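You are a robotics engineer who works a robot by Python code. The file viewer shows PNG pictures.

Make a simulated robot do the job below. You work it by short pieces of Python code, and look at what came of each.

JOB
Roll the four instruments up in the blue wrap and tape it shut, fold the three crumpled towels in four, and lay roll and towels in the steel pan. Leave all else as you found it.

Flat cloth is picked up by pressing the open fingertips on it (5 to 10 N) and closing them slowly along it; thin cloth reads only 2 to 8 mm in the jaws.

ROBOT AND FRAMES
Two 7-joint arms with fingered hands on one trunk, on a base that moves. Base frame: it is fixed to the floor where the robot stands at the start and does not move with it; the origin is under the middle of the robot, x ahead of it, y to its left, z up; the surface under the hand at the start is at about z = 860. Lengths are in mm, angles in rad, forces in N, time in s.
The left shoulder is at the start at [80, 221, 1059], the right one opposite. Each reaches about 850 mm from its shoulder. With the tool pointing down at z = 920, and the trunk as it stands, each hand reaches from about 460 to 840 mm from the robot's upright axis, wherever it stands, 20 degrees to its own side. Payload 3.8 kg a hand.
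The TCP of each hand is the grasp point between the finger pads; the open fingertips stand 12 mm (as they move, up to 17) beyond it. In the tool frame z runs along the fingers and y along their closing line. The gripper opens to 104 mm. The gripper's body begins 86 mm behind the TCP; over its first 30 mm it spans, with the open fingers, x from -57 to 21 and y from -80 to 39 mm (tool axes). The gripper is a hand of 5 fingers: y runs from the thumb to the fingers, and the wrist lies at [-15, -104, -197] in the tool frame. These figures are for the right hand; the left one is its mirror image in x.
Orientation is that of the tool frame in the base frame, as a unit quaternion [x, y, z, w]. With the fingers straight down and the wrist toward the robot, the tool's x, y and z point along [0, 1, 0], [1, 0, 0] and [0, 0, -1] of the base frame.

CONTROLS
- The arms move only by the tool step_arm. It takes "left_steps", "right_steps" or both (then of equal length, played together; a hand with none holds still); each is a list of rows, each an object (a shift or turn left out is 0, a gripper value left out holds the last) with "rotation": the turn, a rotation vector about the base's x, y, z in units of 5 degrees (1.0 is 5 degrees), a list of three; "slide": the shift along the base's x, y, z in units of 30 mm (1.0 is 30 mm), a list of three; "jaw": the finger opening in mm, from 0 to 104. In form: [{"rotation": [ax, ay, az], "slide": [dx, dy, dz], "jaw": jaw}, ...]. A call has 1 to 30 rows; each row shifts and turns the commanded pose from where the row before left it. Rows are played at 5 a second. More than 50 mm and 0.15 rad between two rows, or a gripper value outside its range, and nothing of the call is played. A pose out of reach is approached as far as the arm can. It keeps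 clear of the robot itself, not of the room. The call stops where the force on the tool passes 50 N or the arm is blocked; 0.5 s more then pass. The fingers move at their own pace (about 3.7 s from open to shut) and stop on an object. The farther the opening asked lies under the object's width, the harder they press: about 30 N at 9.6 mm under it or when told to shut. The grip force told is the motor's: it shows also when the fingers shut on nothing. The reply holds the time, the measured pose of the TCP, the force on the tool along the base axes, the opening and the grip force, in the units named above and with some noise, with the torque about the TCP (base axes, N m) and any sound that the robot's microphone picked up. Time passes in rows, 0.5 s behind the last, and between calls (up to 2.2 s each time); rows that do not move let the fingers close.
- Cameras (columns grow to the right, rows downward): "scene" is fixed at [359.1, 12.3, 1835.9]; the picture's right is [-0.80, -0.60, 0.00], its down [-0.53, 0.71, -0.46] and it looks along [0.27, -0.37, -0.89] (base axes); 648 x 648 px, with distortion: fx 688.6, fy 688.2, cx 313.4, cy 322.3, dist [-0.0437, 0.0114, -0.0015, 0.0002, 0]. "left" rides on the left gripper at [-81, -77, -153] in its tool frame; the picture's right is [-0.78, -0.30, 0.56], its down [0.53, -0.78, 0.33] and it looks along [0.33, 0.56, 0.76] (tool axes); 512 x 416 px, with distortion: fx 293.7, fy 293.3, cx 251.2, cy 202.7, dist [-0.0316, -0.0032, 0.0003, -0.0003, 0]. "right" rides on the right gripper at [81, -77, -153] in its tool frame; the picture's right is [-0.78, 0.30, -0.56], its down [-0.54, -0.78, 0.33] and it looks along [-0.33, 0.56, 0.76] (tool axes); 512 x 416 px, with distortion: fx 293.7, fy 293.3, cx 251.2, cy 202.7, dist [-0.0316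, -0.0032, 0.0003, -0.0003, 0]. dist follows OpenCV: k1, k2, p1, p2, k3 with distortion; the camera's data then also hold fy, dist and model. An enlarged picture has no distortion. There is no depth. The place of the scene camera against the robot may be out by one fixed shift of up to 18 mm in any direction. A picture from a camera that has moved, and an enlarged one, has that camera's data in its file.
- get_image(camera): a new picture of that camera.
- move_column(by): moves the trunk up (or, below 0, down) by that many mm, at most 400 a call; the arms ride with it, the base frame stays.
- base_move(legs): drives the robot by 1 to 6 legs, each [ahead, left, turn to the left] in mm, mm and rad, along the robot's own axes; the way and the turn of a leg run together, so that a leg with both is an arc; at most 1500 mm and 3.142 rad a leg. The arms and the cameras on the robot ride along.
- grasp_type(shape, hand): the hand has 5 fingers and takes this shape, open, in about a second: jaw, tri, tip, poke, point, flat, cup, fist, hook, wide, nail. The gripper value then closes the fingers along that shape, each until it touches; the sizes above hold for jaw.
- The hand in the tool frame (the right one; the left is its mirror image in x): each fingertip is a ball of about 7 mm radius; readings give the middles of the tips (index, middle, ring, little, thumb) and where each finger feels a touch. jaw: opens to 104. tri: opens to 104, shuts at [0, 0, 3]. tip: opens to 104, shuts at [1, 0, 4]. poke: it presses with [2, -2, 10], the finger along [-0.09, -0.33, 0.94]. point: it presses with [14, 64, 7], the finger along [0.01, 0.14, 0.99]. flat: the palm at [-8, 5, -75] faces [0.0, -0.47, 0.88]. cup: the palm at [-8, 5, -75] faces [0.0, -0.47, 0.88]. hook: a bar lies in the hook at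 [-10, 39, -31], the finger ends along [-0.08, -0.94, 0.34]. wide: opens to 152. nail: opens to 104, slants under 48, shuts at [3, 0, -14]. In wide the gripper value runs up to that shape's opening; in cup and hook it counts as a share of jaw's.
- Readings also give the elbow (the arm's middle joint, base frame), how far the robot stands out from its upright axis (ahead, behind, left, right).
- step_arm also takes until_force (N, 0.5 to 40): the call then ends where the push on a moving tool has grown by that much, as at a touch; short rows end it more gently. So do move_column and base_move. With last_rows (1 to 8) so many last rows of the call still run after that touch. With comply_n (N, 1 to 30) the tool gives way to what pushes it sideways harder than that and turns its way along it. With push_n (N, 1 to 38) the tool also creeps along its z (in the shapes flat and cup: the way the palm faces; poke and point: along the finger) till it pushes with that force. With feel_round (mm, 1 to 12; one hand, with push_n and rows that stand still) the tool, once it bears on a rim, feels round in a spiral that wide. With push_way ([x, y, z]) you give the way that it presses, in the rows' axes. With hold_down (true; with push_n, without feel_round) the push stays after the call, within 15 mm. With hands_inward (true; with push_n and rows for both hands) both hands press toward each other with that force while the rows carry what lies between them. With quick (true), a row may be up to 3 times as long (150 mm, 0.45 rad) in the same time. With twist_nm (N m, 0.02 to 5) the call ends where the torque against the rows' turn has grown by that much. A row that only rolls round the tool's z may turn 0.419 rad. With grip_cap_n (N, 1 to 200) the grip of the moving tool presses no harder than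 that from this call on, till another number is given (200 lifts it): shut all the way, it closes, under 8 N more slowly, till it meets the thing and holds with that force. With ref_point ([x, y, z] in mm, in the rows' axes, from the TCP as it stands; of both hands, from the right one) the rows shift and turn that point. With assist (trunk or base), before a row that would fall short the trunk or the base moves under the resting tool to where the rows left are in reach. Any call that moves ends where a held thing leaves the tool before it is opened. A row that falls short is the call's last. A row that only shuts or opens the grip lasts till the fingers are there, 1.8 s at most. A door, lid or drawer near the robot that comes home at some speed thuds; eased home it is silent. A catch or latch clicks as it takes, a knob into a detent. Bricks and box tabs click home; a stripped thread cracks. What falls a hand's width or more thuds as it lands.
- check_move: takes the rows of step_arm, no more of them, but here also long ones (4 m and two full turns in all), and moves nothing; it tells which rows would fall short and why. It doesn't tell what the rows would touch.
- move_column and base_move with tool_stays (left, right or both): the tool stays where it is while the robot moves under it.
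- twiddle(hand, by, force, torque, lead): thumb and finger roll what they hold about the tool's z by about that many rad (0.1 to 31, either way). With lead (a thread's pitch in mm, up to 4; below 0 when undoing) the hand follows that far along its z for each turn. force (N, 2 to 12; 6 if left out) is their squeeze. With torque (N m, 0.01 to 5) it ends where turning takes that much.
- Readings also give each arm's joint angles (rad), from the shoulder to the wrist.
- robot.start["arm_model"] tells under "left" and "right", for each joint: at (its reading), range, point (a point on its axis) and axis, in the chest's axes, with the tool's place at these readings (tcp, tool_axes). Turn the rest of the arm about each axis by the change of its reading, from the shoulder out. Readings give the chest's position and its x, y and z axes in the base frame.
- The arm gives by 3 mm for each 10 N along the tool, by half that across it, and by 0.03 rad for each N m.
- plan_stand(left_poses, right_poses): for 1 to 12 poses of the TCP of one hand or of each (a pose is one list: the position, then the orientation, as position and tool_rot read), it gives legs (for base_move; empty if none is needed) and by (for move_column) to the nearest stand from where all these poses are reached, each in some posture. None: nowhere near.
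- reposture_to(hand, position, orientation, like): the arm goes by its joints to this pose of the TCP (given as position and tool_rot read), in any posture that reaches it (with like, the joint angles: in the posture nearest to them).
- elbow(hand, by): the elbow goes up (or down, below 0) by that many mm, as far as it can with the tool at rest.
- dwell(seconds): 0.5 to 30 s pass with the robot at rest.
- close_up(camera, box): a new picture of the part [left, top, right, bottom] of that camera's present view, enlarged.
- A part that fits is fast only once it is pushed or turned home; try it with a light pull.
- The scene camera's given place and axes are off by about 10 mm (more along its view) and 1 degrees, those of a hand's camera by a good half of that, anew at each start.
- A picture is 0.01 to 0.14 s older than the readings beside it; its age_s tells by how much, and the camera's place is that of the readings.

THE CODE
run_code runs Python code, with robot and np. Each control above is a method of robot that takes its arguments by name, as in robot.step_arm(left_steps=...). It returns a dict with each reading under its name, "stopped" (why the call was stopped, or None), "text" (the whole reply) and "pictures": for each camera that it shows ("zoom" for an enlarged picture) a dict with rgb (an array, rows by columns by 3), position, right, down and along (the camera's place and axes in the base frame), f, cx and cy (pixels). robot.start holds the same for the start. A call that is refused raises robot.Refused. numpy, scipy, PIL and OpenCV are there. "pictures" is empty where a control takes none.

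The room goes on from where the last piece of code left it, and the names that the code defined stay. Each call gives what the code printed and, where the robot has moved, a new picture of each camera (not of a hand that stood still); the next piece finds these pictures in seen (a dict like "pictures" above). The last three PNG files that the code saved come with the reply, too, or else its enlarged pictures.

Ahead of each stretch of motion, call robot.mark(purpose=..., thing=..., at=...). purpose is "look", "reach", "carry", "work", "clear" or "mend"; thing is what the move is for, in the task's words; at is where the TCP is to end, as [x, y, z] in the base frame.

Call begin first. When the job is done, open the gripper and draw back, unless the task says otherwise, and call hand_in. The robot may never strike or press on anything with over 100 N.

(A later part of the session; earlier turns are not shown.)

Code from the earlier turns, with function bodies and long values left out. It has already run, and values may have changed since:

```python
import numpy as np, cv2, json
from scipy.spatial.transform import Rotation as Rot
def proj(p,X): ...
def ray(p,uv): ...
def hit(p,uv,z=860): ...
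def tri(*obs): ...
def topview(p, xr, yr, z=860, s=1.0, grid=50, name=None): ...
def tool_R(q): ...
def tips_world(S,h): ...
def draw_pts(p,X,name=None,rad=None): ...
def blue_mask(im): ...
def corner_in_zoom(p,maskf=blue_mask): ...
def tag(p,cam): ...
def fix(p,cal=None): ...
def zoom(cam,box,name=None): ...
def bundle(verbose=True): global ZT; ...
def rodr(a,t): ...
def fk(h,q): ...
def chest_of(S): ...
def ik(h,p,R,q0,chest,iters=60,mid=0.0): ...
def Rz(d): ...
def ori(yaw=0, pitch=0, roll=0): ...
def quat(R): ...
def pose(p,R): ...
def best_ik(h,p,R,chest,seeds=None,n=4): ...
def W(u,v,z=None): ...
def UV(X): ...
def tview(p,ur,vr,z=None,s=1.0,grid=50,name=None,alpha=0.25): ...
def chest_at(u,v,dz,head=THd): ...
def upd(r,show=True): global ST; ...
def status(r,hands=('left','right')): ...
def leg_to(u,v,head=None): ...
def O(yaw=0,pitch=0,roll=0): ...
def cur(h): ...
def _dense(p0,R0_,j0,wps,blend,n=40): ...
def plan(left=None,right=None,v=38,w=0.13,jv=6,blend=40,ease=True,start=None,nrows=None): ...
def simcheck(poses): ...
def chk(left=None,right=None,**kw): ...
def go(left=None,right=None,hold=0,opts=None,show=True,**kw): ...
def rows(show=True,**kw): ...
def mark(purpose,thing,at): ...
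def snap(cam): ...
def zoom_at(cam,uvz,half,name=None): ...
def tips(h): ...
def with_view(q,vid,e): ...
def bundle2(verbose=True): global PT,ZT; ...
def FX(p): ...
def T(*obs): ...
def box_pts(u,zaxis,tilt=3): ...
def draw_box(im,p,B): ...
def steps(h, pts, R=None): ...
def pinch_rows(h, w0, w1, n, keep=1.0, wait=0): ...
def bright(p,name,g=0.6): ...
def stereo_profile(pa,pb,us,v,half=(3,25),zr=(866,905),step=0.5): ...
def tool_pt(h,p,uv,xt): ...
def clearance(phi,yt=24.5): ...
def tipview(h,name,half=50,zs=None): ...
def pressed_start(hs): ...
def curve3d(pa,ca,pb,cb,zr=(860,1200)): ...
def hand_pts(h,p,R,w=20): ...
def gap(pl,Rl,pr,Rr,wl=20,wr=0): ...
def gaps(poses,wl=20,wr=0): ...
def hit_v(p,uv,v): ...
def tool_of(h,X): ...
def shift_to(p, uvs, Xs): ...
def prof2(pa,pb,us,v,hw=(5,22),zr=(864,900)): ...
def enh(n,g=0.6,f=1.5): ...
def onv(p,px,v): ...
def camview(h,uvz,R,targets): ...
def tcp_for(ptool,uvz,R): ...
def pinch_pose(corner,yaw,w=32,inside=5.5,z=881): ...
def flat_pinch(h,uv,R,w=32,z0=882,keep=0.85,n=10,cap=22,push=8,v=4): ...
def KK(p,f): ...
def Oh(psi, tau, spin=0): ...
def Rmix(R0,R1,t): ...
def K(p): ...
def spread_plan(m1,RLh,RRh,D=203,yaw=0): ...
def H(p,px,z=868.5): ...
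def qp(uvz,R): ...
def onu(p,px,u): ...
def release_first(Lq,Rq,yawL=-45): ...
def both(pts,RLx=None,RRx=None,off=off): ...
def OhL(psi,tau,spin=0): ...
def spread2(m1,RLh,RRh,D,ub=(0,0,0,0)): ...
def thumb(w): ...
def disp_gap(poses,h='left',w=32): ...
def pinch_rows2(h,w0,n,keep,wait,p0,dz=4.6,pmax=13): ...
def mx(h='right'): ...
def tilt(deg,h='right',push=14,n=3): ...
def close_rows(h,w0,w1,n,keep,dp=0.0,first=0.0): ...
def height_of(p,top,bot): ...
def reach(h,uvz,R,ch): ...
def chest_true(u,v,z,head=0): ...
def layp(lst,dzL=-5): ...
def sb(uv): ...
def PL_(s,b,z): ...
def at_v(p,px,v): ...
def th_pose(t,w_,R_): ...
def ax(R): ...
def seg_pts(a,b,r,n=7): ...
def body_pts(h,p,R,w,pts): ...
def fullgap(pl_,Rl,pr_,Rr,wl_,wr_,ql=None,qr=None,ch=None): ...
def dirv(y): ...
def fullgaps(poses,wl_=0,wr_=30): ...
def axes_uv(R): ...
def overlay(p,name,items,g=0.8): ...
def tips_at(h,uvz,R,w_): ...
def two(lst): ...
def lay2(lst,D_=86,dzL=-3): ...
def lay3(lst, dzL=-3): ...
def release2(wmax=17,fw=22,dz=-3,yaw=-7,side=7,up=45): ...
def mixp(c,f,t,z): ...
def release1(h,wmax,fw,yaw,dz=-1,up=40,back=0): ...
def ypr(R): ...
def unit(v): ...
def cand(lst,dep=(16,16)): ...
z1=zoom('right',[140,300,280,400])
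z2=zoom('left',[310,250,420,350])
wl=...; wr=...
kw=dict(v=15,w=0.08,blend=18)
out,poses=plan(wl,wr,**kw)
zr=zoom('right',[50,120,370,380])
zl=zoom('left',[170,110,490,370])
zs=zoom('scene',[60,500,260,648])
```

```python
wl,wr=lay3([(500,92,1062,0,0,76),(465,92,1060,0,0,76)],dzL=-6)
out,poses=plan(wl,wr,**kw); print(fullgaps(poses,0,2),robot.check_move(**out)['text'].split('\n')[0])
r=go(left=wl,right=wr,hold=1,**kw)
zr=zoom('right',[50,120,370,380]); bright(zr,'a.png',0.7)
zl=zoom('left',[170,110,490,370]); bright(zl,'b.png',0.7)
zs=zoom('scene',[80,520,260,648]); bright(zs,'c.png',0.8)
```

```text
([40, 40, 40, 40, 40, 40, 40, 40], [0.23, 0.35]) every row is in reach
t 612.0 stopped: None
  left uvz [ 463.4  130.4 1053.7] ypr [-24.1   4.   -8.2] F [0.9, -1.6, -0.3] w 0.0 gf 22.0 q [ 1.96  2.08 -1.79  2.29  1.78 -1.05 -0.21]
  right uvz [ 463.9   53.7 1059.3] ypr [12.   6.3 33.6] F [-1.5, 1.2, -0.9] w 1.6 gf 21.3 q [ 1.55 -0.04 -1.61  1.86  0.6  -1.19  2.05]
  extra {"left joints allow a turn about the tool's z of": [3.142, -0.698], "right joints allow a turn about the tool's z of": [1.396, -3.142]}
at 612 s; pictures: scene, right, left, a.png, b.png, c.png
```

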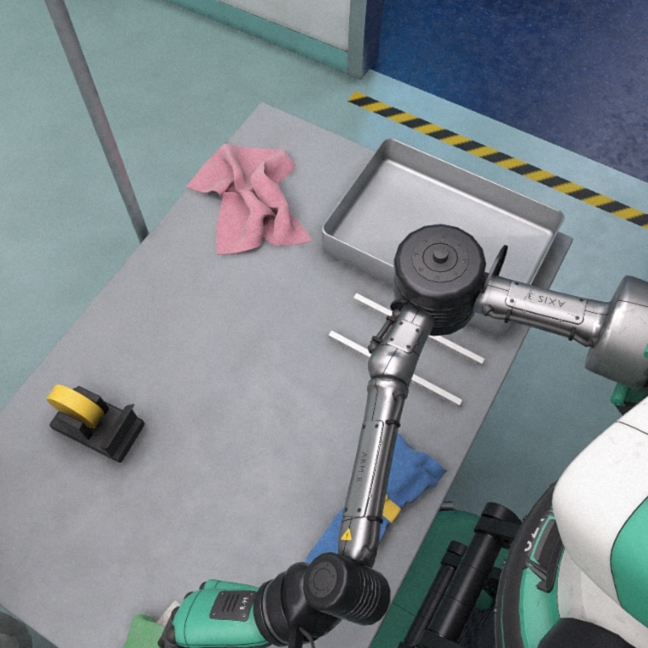

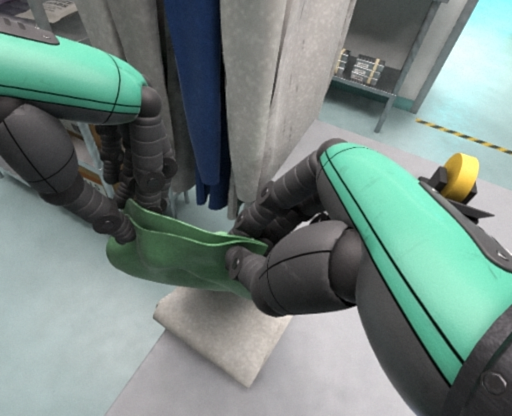

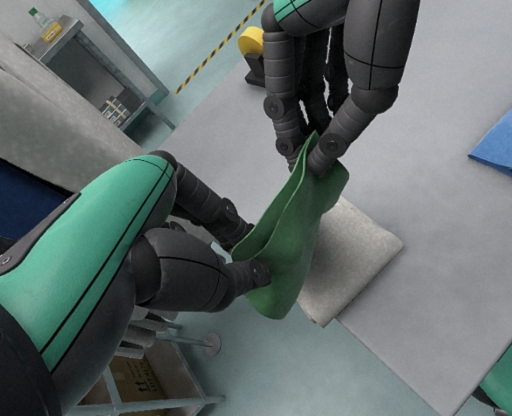

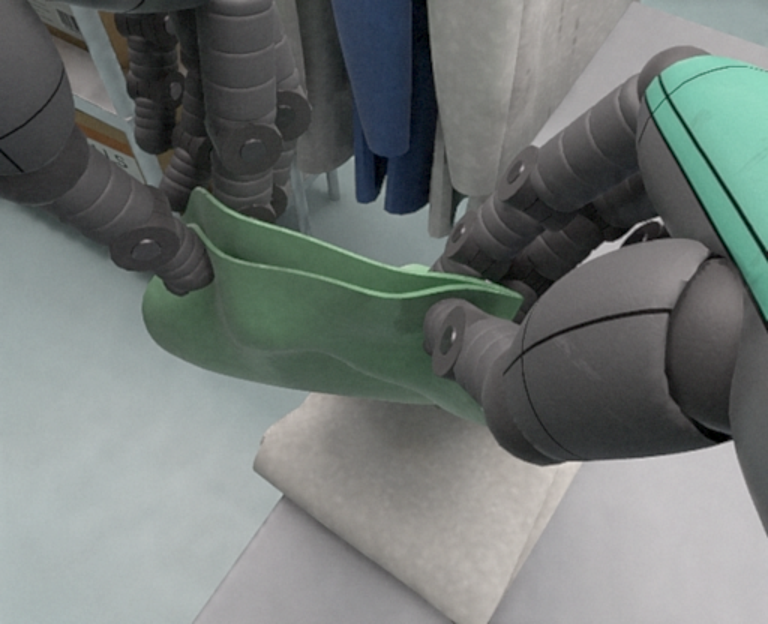

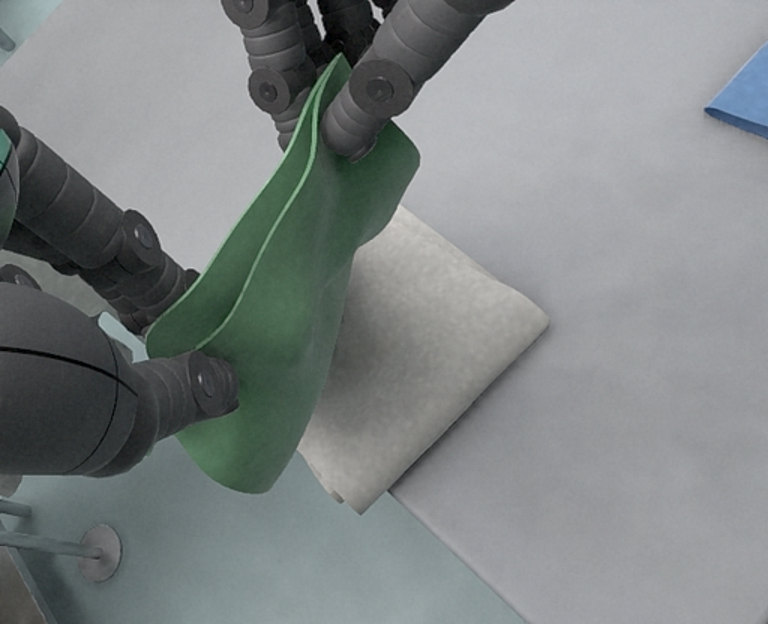

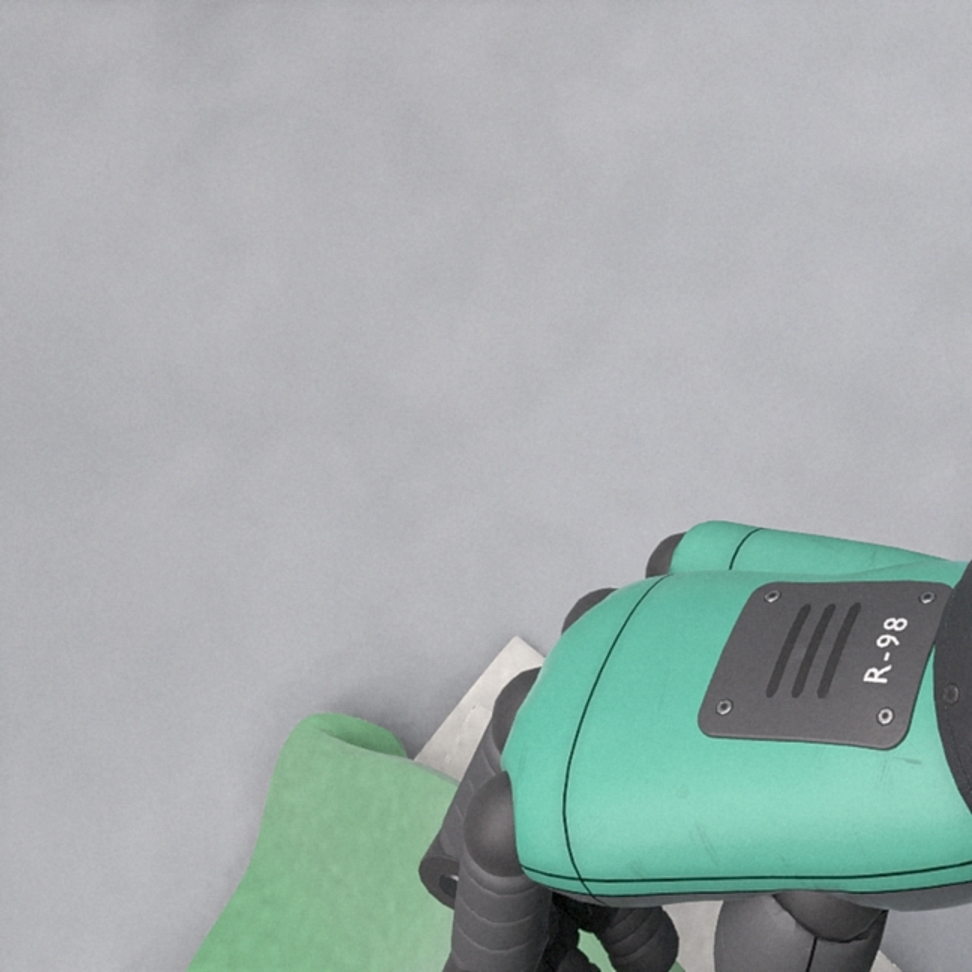

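```python
print([H(zs,K(p),880).round(0).tolist() for p in [(300,718),(395,740),(415,760),(260,830),(188,968)]],H(zs,K((515,637)),870))
wl,wr=lay3([(446,92,1045,0,0,76),(438,92,1020,0,0,76),(438,92,996,0,0,76)],dzL=-8)
out,poses=plan(wl,wr,**kw); print(fullgaps(poses,0,2),robot.check_move(**out)['text'].split('\n')[0])
r=go(left=wl,right=wr,hold=1,**kw)
zr=zoom('right',[50,120,370,380]); bright(zr,'a.png',0.7)
zl=zoom('left',[170,110,490,370]); bright(zl,'b.png',0.7)
zs=zoom('scene',[100,540,230,648]); bright(zs,'c.png',0.8)
```

```text
[[606.0, 44.0], [583.0, 36.0], [576.0, 37.0], [598.0, 69.0], [594.0, 101.0]] [574.    2.2]
([40, 40, 40, 40, 40, 40, 40], [0.17, 0.35]) every row is in reach
t 614.2 stopped: None
  left uvz [438.2 130.  987.2] ypr [-24.2   3.9  -8.2] F [0.7, -1.4, 0.1] w 0.0 gf 21.9 q [ 1.89  2.18 -1.95  2.33  1.7  -0.9  -0.33]
  right uvz [438.8  53.8 995.3] ypr [12.1  5.7 34.1] F [-1.5, 0.9, -0.6] w 1.6 gf 21.9 q [ 1.24 -0.04 -1.61  1.87  0.34 -1.26  1.97]
  extra {"left joints allow a turn about the tool's z of": [3.142, -0.524], "right joints allow a turn about the tool's z of": [1.047, -3.491]}
at 614 s; pictures: scene, right, left, a.png, b.png, c.png
```

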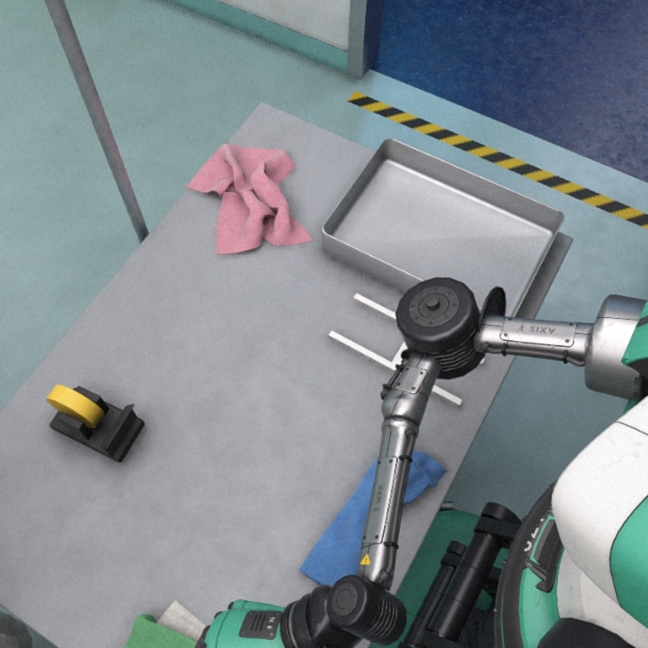

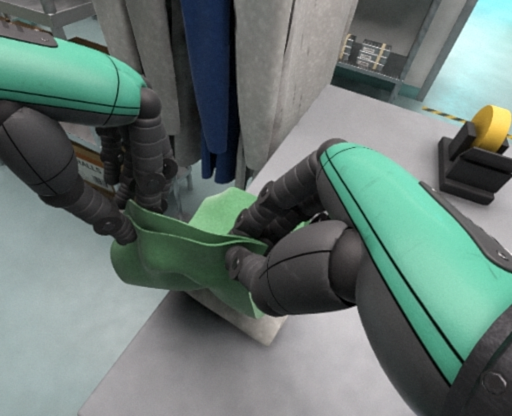

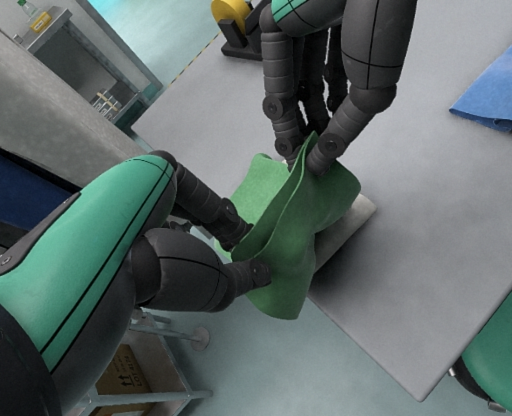

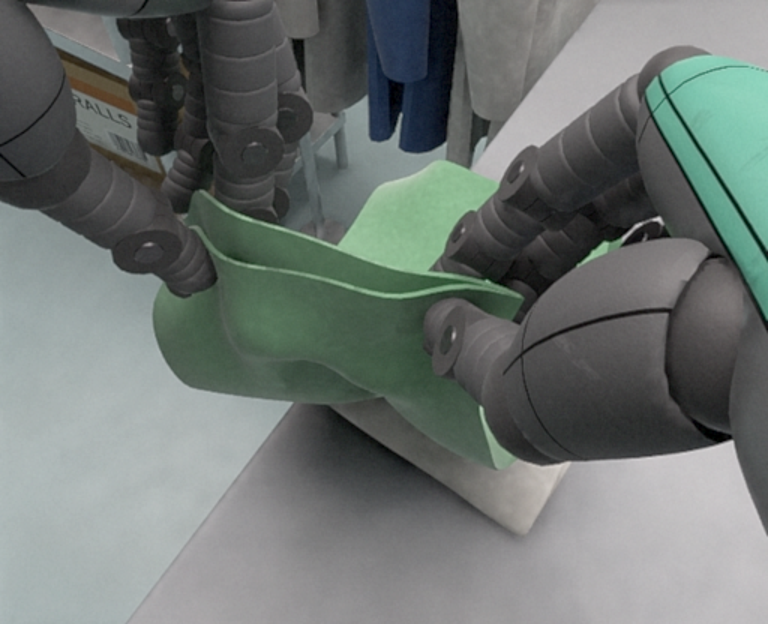

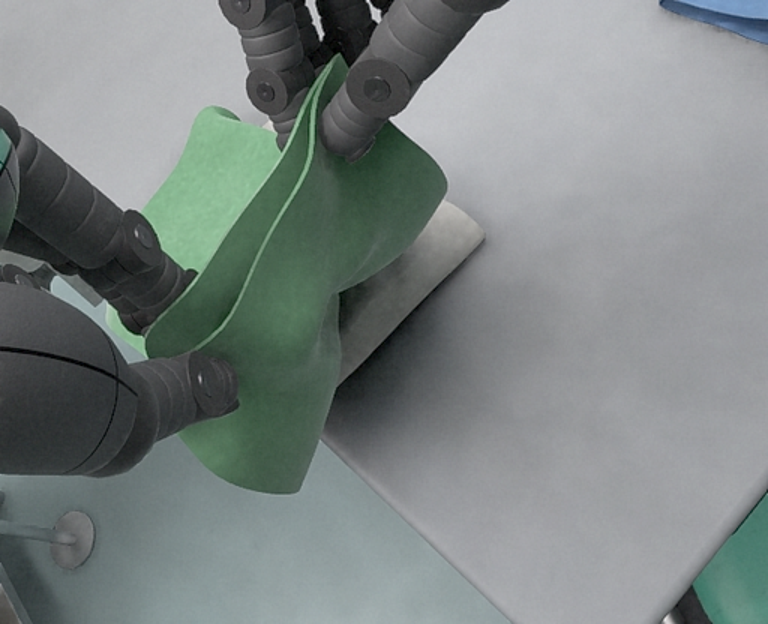

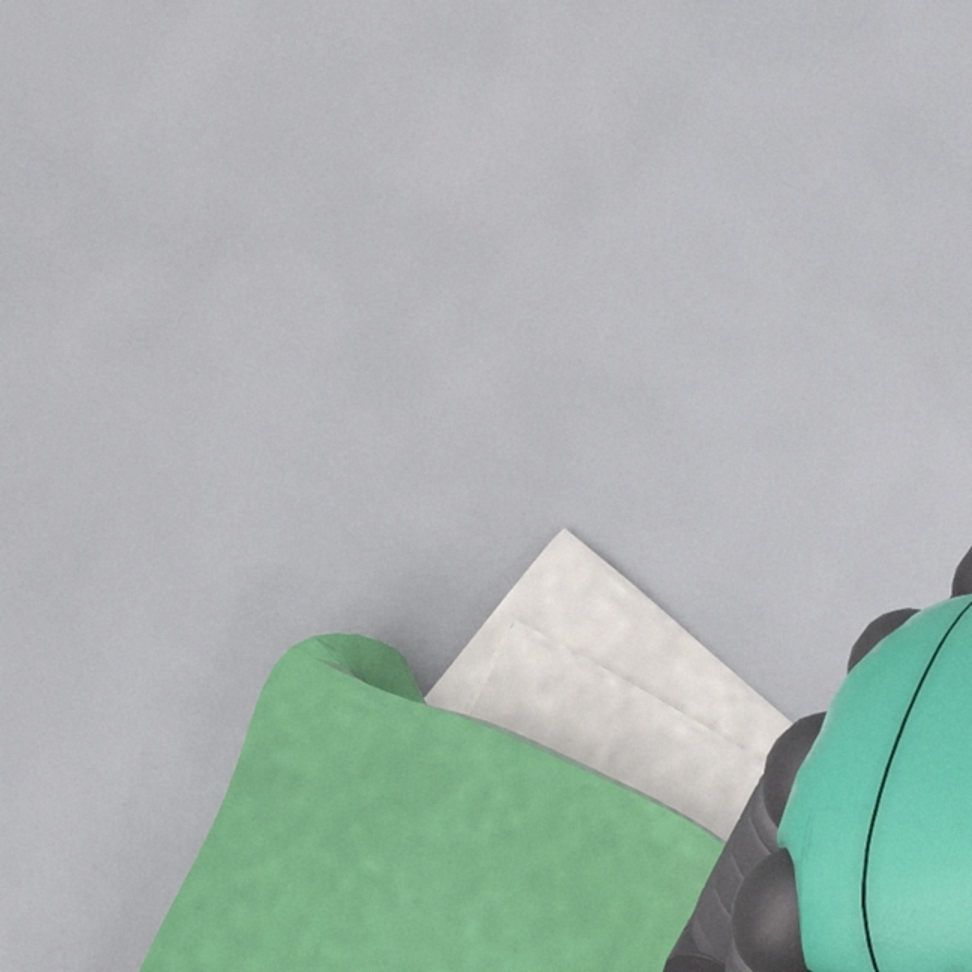

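```python
print('scene',[H(zs,K(p),z).round(0).tolist() for p,z in [((290,650),885),((240,750),880),((142,968),880),((420,702),888),((560,755),890),((720,840),892)]])
print('right',[H(zr,K(p),z).round(0).tolist() for p,z in [((443,160),875),((497,182),878),((378,187),875),((338,245),885)]])
print('left',[H(zl,K(p),z).round(0).tolist() for p,z in [((205,110),885),((180,160),880),((143,207),880),((107,318),875),((145,355),880),((265,128),890)]])
print('corner',T((zl,K((107,318))),(zr,K((443,160)))),T((zl,K((208,108))),(zs,K((305,640)))))
```

```text
scene [[600.0, 42.0], [599.0, 60.0], [592.0, 96.0], [575.0, 37.0], [548.0, 31.0], [516.0, 28.0]]
right [[585.0, 146.0], [585.0, 111.0], [549.0, 165.0], [502.0, 154.0]]
left [[604.0, 45.0], [598.0, 75.0], [595.0, 108.0], [565.0, 164.0], [528.0, 160.0], [558.0, 37.0]]
corner (array([638.7, 180.1, 798.5]), array([6.7, 6.7])) (array([598.8,  41.7, 888.3]), array([2.3, 2.3]))
at 614 s; pictures: none, as the robot has not moved
```

```python
wl,wr=lay3([(472,92,978,0.3,3,76),(515,93,946,0.7,7,76),(546,93,920,1,10,76),(564,93,905,1,11,76)],dzL=-8)
out,poses=plan(wl,wr,v=16,w=0.08); print(fullgaps(poses,0,2),robot.check_move(**out)['text'].split('\n')[0])
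r=go(left=wl,right=wr,v=16,w=0.08,hold=1)
pr=zoom('right',[30,110,370,386]); bright(pr,'a.png',0.8)
pl=zoom('left',[160,90,500,366]); bright(pl,'b.png',0.8)
zs=zoom('scene',[100,540,240,648]); bright(zs,'c.png',0.8)
```

```text
([40, 40, 40, 39, 36, 33, 29, 26, 22, 19, 16, 16, 16], [0.19, 0.26]) every row is in reach
t 617.1 stopped: None
  left uvz [557.5 129.6 897.7] ypr [-12.7  -4.   -9.8] F [1.6, -2.9, 0.3] w 0.0 gf 22.0 q [ 1.78  1.57 -2.12  1.92  1.51 -0.6   0.17]
  right uvz [570.4  56.3 906.3] ypr [26.7 -2.9 25.1] F [-2.2, 3.1, -0.6] w 1.6 gf 21.8 q [ 1.29 -0.14 -1.62  1.18  0.94 -0.77  1.18]
  extra {"left joints allow a turn about the tool's z of": [2.967, -2.967], "right joints allow a turn about the tool's z of": [0.698, -0.349]}
at 617 s; pictures: scene, right, left, a.png, b.png, c.png
```

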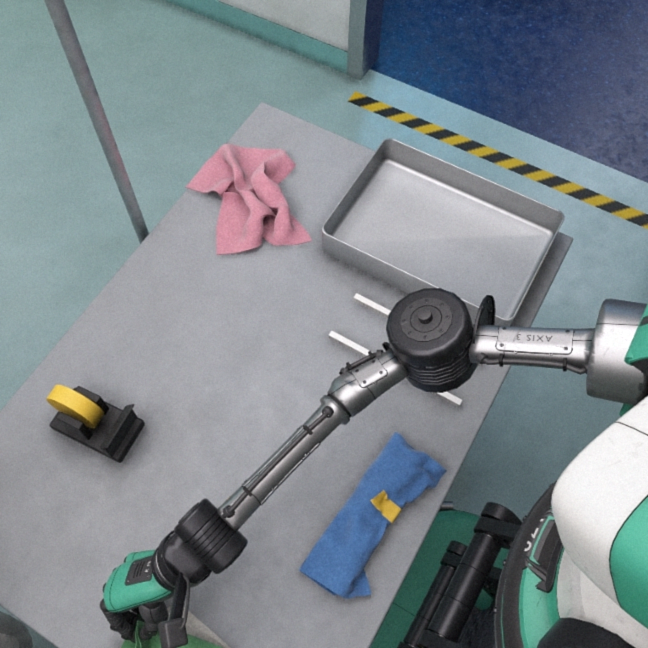

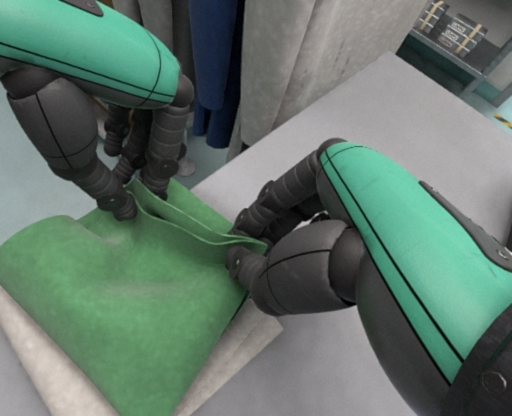

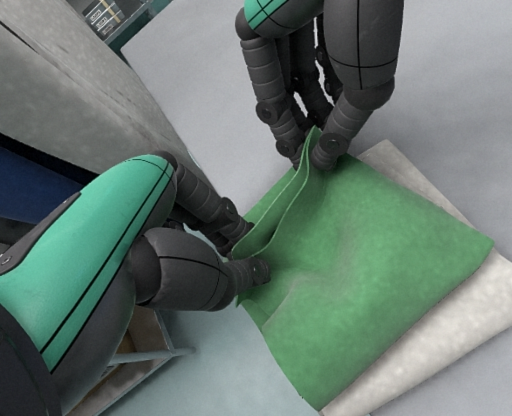

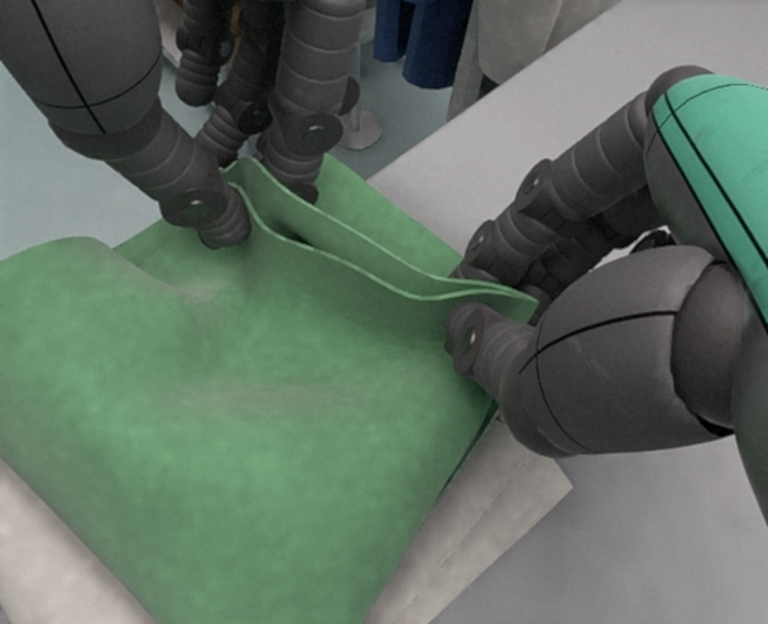

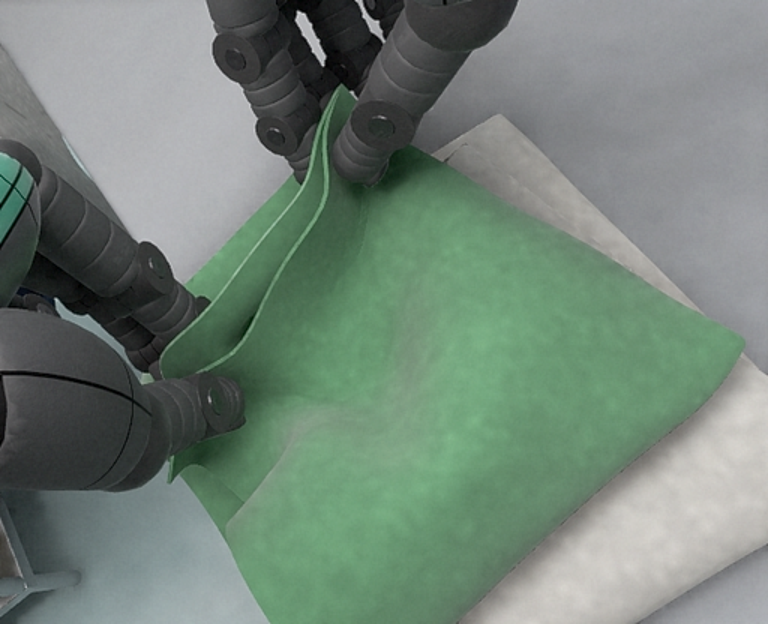

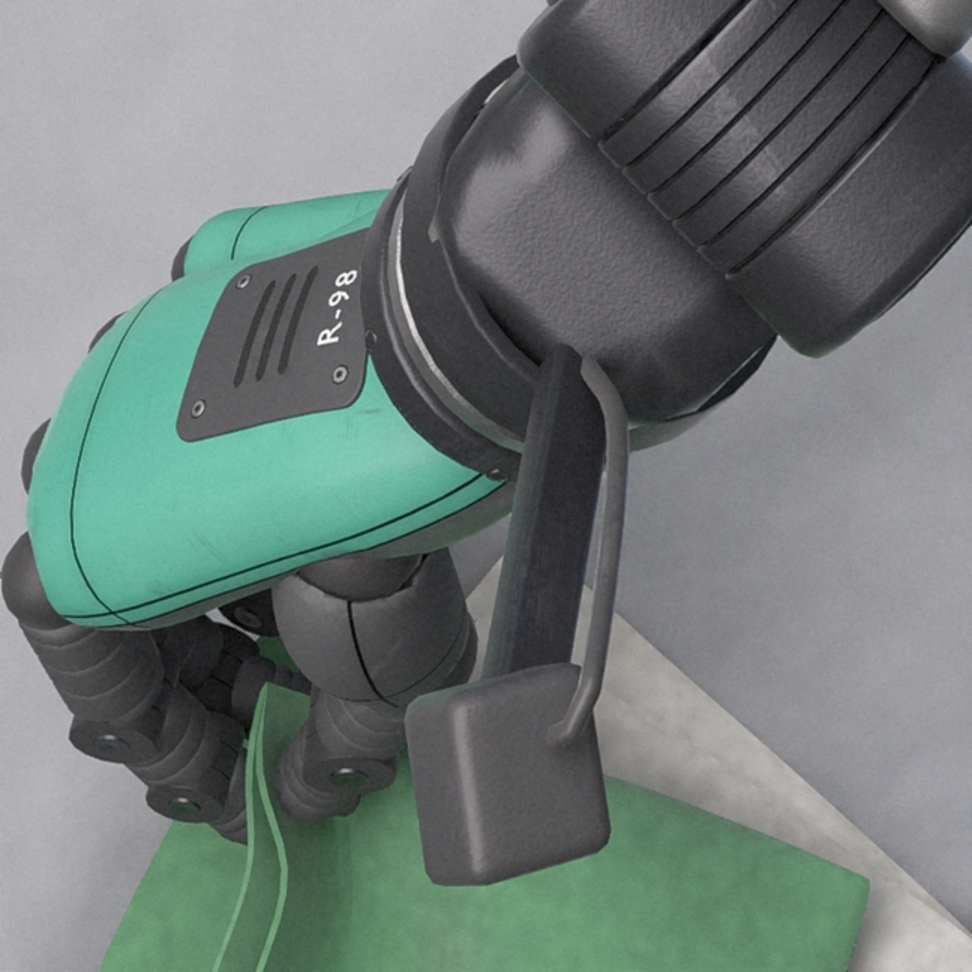

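```python
fl=snap('left')
print('left fold',[H(fl,p,z).round(0).tolist() for p,z in [((494,243),888),((420,318),888),((320,408),888)]],'far',[H(pl,K(p),880).round(0).tolist() for p in [(185,287),(295,175)]],'left edge',[H(fl,p,z).round(0).tolist() for p,z in [((245,305),885),((262,330),895),((300,395),895)]])
print('right far',[H(pr,K(p),880).round(0).tolist() for p in [(325,152),(460,255)]],'scene',[H(zs,K(p),z).round(0).tolist() for p,z in [((868,880),888),((175,825),880),((100,968),880)]])
```

```text
left fold [[484.0, 20.0], [477.0, 74.0], [471.0, 144.0]] far [[596.0, 122.0], [603.0, 68.0]] left edge [[540.0, 153.0], [519.0, 148.0], [481.0, 148.0]]
right far [[583.0, 143.0], [593.0, 82.0]] scene [[481.0, 16.0], [598.0, 75.0], [595.0, 101.0]]
at 617 s; pictures: none, as the robot has not moved
```

```python
def release3(yaw,wmax=16,fw=28,dzs=(-2,-4),side=8,up=45):
    a=dirv(yaw); b=dirv(yaw+90); P={}
    for h,sg,dz in [('left',1,dzs[0]),('right',-1,dzs[1])]:
        p,R=cur(h); p=UV(p); y=axes_uv(R)[1].copy(); y[2]=0
        pts=[(p+[0,0,dz*0.6]+y*2,7),(p+[0,0,dz]+y*4+b*sg*1.5,12),(p+[0,0,dz]+y*(wmax/2-1)+b*sg*3,wmax)]
        e=pts[-1][0]
        for f,s,u in [(0.2,0.2,0),(0.5,0.5,0),(0.8,0.8,1),(1.0,1.0,5),(1.15,1.5,18),(1.2,2.2,up*0.75),(1.25,2.8,up)]: pts.append((e+a*fw*f+b*sg*side*s+[0,0,u],None))
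        P[h]=pts
    print([round(gap(W(*x[0]),cur('left')[1],W(*y[0]),cur('right')[1],x[1] or wmax,y[1] or wmax)) for x,y in zip(P['left'],P['right'])])
    return P
P=release3(10)
mark('clear','green towel',P['left'][-1][0])
r=rows(left_steps=steps('left',P['left']),right_steps=steps('right',P['right']))
pr=snap('right'); bright(pr,'a.png',0.9)
pl=snap('left'); bright(pl,'b.png',0.9)
zs=zoom('scene',[100,540,240,648]); bright(zs,'c.png',0.8)
```

```text
[12, 13, 14, 17, 22, 26, 30, 37, 48, 58]
t 619.7 stopped: None
  left uvz [592.9 160.2 940.3] ypr [-12.7  -4.   -9.8] F [0.0, 0.2, -0.7] w 18.3 gf 0.1 q [ 1.81  1.52 -2.02  1.78  1.7  -0.72  0.  ]
  right uvz [615.6  39.3 947.3] ypr [26.7 -2.9 24.8] F [-0.3, -0.4, -0.2] w 16.0 gf 0.1 q [ 1.36 -0.12 -1.56  1.1   1.11 -0.8   1.01]
  extra {"left joints allow a turn about the tool's z of": [2.618, -3.142], "right joints allow a turn about the tool's z of": [0.698, -1.047]}
at 620 s; pictures: scene, right, left, a.png, b.png, c.png
```

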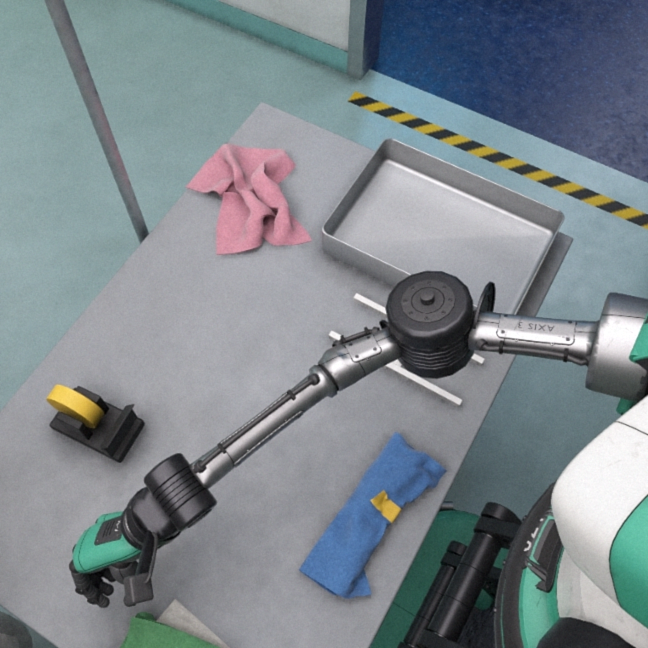

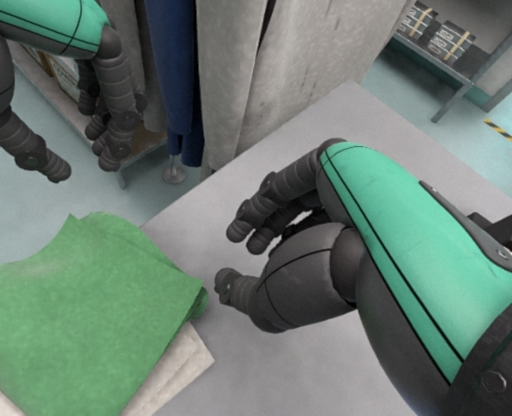

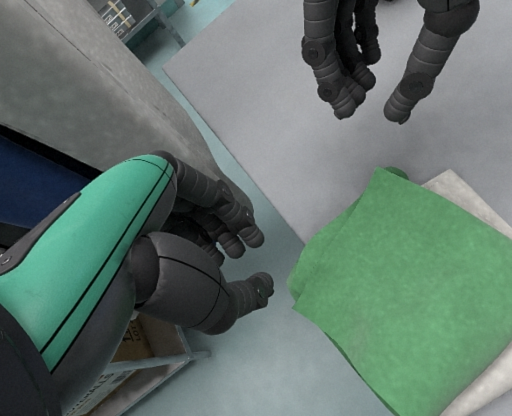

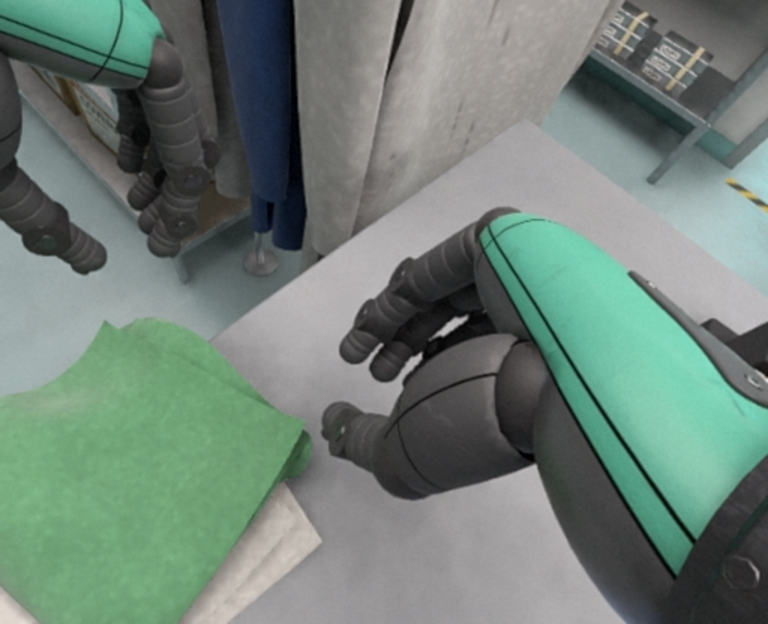

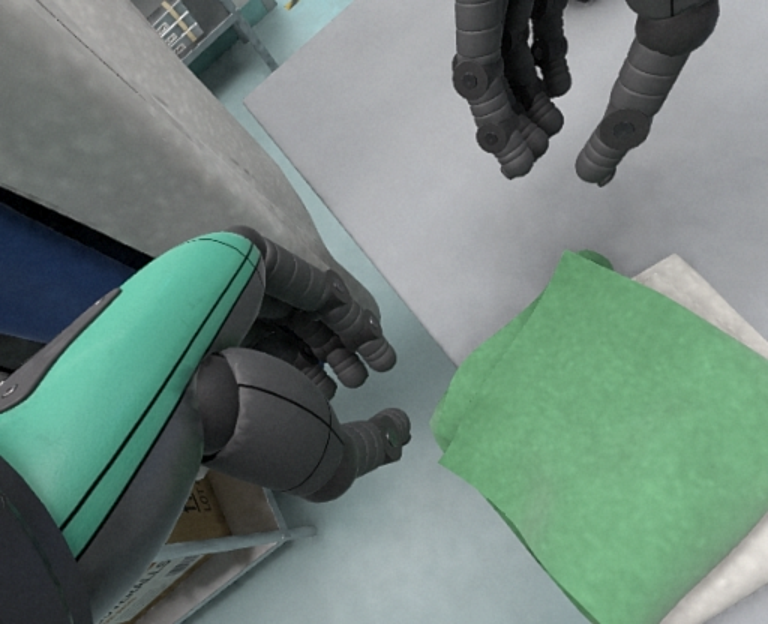

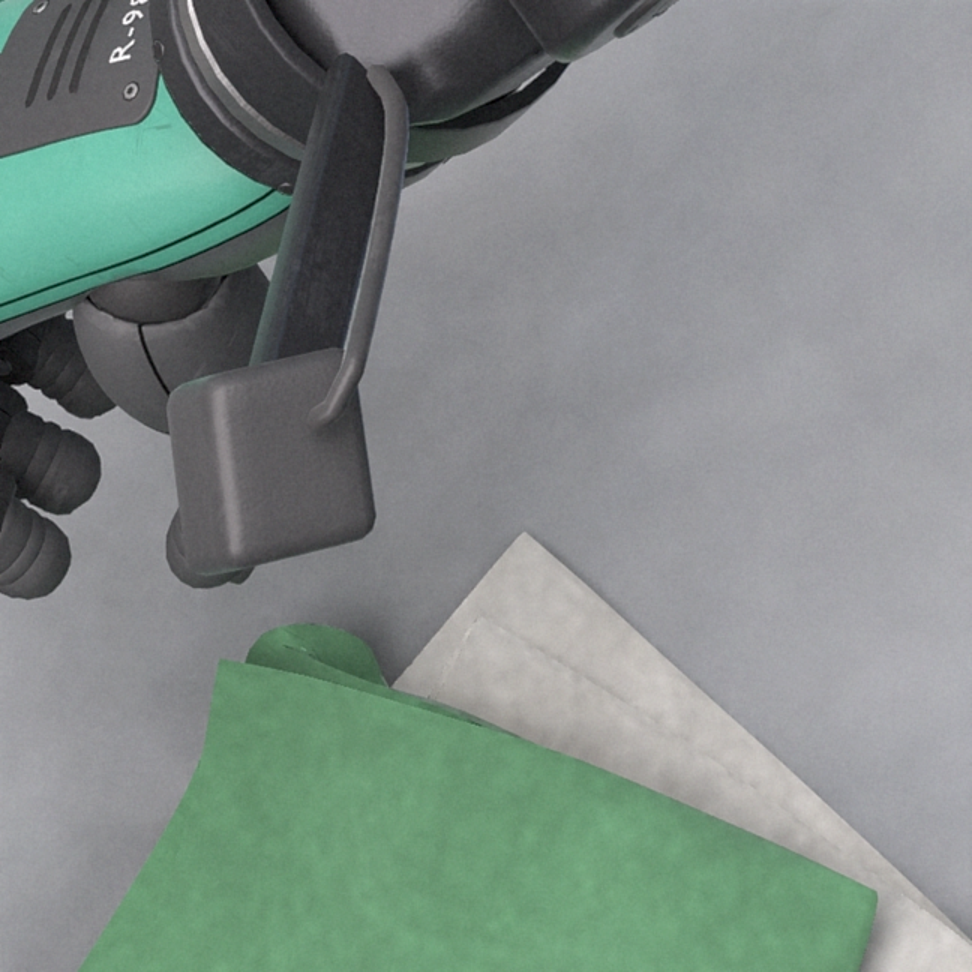

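```python
ps=zoom_at('scene',(830,-600,875),170); bright(ps,'a.png',0.9)
pB=zoom_at('scene',(735,-583,868),50); bright(pB,'b.png',0.9)
tview(ps,(680,1000),(-760,-440),z=869,s=2.5,grid=50,name='c.png');
```

```text
at 620 s; pictures: a.png, b.png, c.png
```

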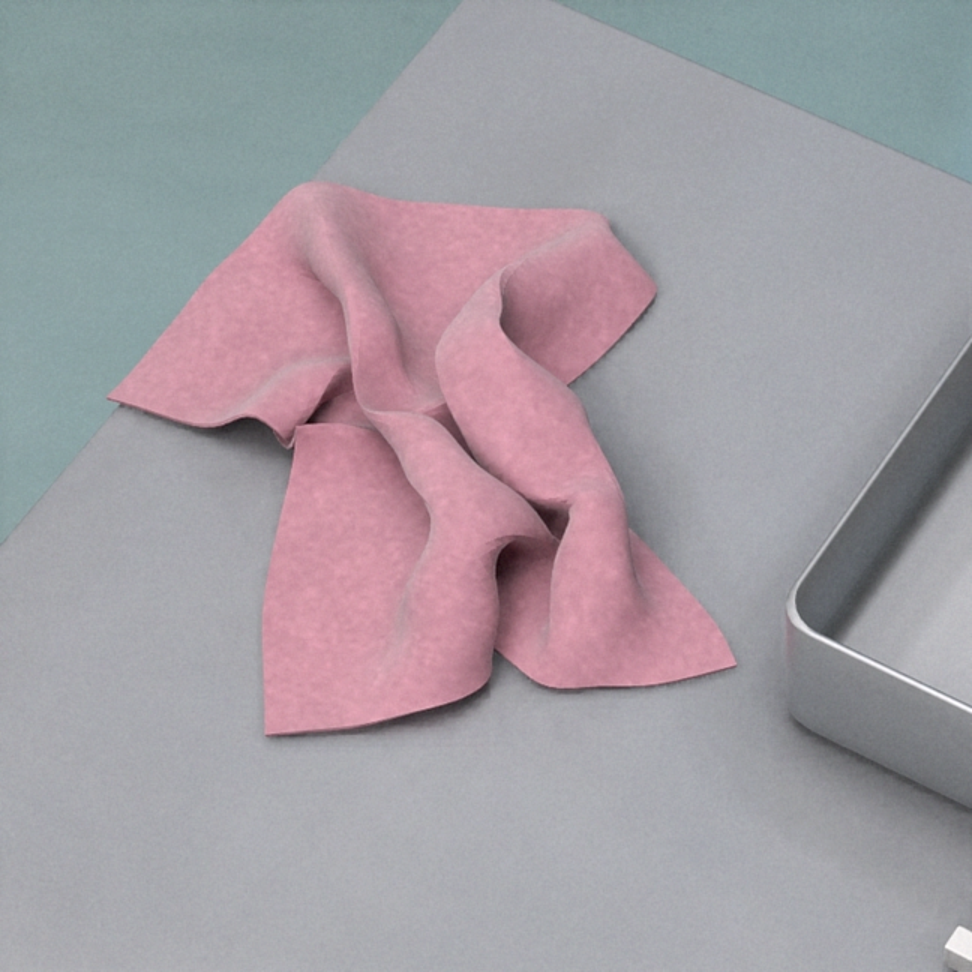

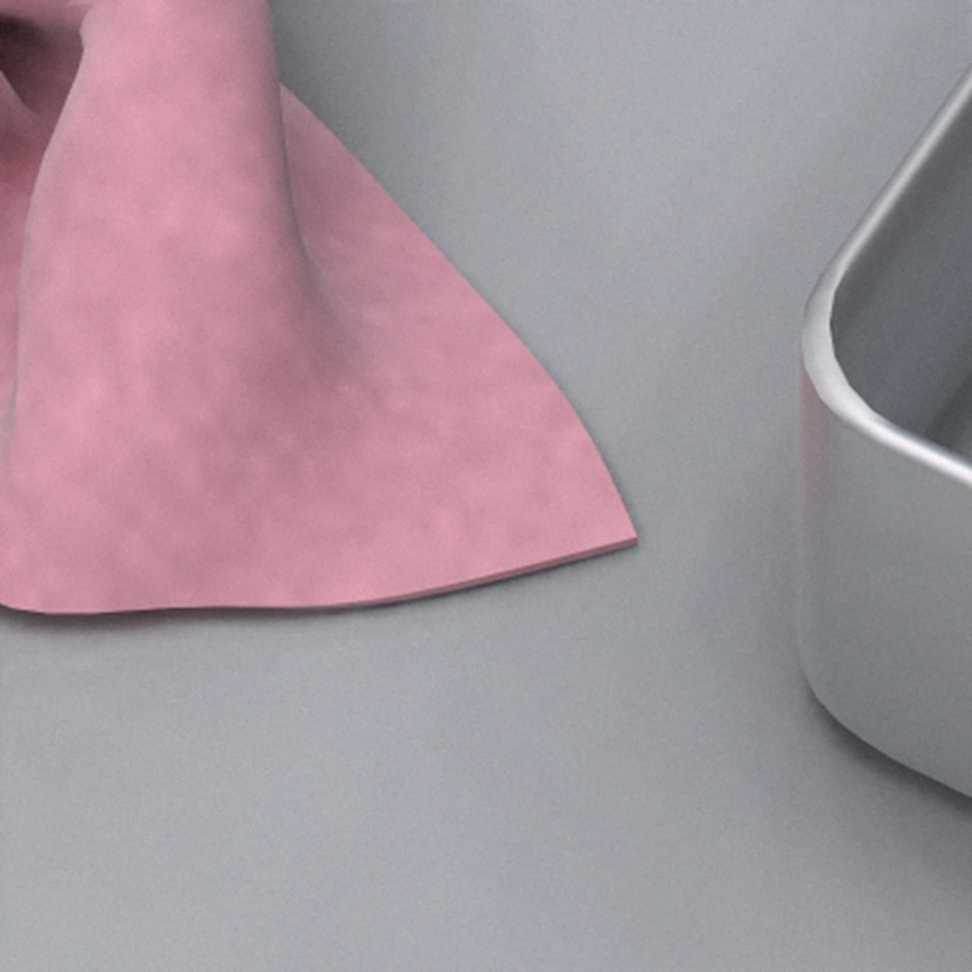

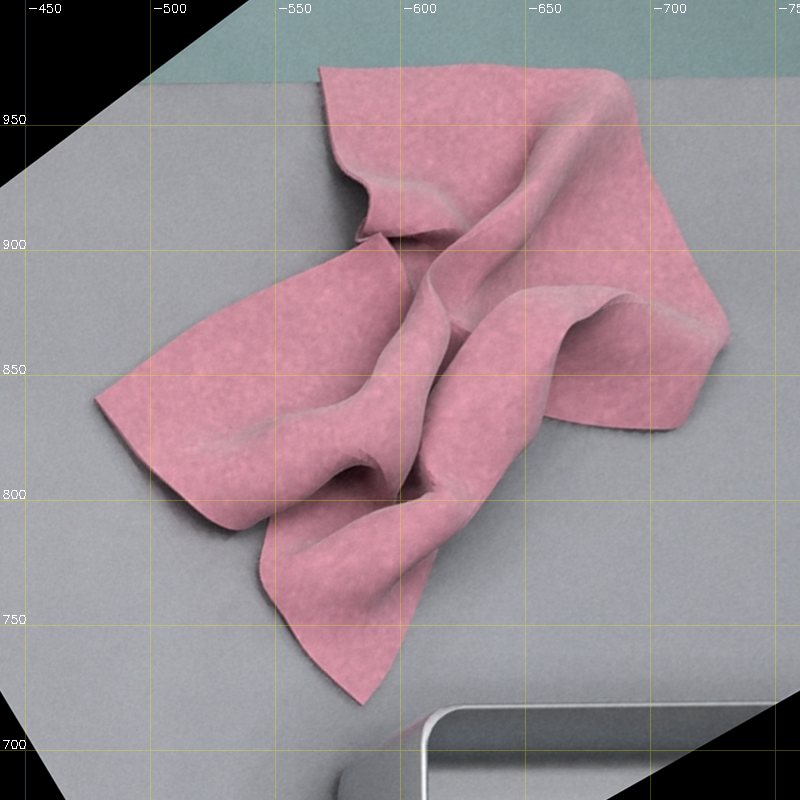

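```python
print('tip',H(pB,K((637,540)),868),'rim',[H(pB,K(p),930) for p in [(803,350),(830,260),(860,440),(968,485),(968,65)]],'foot',[H(pB,K(p),866.5) for p in [(805,680),(850,745),(968,795)]])
def pan_gap(poses,h='right',w=32):
    g=[]
    for p,Rr in zip(*poses[h]):
        A,ra=hand_pts(h,p,Rr.as_matrix(),w); A=UV(A)
        lo=np.array([380,-815,866]); hi=np.array([683,-589,930]); dxy=np.maximum(0,np.linalg.norm(np.maximum(0,np.maximum(lo[:2]-A[:,:2],A[:,:2]-hi[:2])),axis=1)-15)
        g.append(round((np.hypot(dxy,np.maximum(0,A[:,2]-930))-ra).min()))
    return g
Rs_=O(-28,-7,0); tgt=tcp_for((-2.5,5+7,4),(750,-579,893),Rs_)
wr=[((625,-60,1000),O(20,0,15),None),((680,-400,1000),O(-5,-3,4),10),(tgt+[-4,12,40],Rs_,10),(tgt,Rs_,10)]
wl=[((595,130,990),O(-20,0,-12),None),((590,20,1020),Rmix(O(-20,0,-12),OhL(-55,22),0.55),28),((600,-100,1005),OhL(-55,22),34)]
wl=wl+[wl[-1]]
out,poses=plan(wl,wr,w=0.12); print(fullgaps(poses,30,12),disp_gap(poses,'right',12),pan_gap(poses,'right',10)); chk(wl,wr,w=0.12)
```

```text
tip [ 718. -585.] rim [array([ 693. , -576.4]), array([ 696.3, -587.1]), array([ 682.7, -570.1]), array([ 671. , -570.9]), array([ 696.6, -614.5])] foot [array([ 694.6, -579.9]), array([ 686.5, -575.4]), array([ 673. , -576.4])]
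([59, 68, 85, 101, 119, 144, 169, 192, 216, 240, 264, 288, 312, 331, 333, 334, 336, 340, 341, 348, 350], [0.18, 0.28]) [104, 101, 85, 76, 78, 76, 74, 79, 85, 100, 123, 152, 182, 214, 242, 255, 259, 267, 276, 281, 279] [470, 464, 452, 442, 426, 403, 374, 347, 311, 275, 240, 205, 170, 136, 104, 74, 45, 24, 17, 22, 19]
 sim left err 0.0 margin 0.08 q [ 0.61  1.26 -1.13  2.34 -0.34 -0.77  2.86] elbow [ 229.  261. 1143.]
 sim right err 0.0 margin 0.34 q [ 1.26  0.87 -1.38  1.31  0.91 -1.12  1.06] elbow [ 358. -656. 1163.]
 rows 20
every row is in reach
left fingertips at the last pose, as now bent (base frame): [[623.0, -43.0, 1009.0], [619.0, -36.0, 994.0], [613.0, -30.0, 980.0], [603.0, -16.0, 970.0], [596.0, -61.0, 1004.0]]
right fingertips at the last pose, as now bent (base frame): [[804.0, -506.0, 893.0], [798.0, -522.0, 892.0], [791.0, -537.0, 895.0], [789.0, -552.0, 908.0], [773.0, -499.0, 897.0]]
at 620 s; pictures: scene
```

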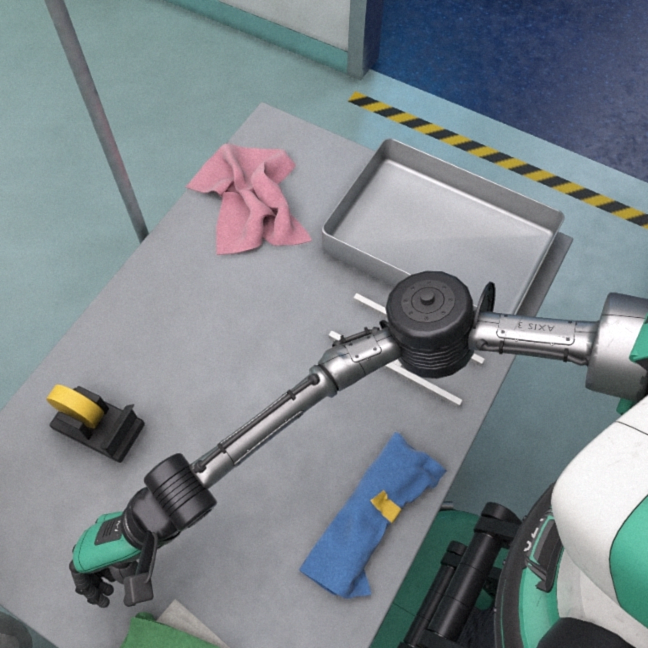

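```python
for yw,th,w_ in [(0,(724,-584),32),(-15,(725,-582),32),(-25,(727,-580),32),(-30,(728,-579),26),(-20,(729,-580),28),(-35,(730,-577),24)]:
    R_=O(yw,3.5); p=tcp_for(thumb(w_),(th[0],th[1],874),R_)
    print(yw,th,pan_gap({'right':([W(*p)],[Rot.from_matrix(R_)])},'right',w_),tips_at('right',p,R_,w_)[:3,:2].round(0).tolist())
```

```text
0 (724, -584) [-12] [[770.0, -578.0], [770.0, -595.0], [771.0, -611.0]]
-15 (725, -582) [-7] [[771.0, -588.0], [767.0, -605.0], [763.0, -620.0]]
-25 (727, -580) [1] [[771.0, -594.0], [764.0, -609.0], [758.0, -624.0]]
-30 (728, -579) [4] [[766.0, -594.0], [757.0, -609.0], [750.0, -623.0]]
-20 (729, -580) [-1] [[770.0, -589.0], [765.0, -605.0], [760.0, -620.0]]
-35 (730, -577) [9] [[765.0, -594.0], [755.0, -608.0], [746.0, -621.0]]
at 620 s; pictures: none, as the robot has not moved
```

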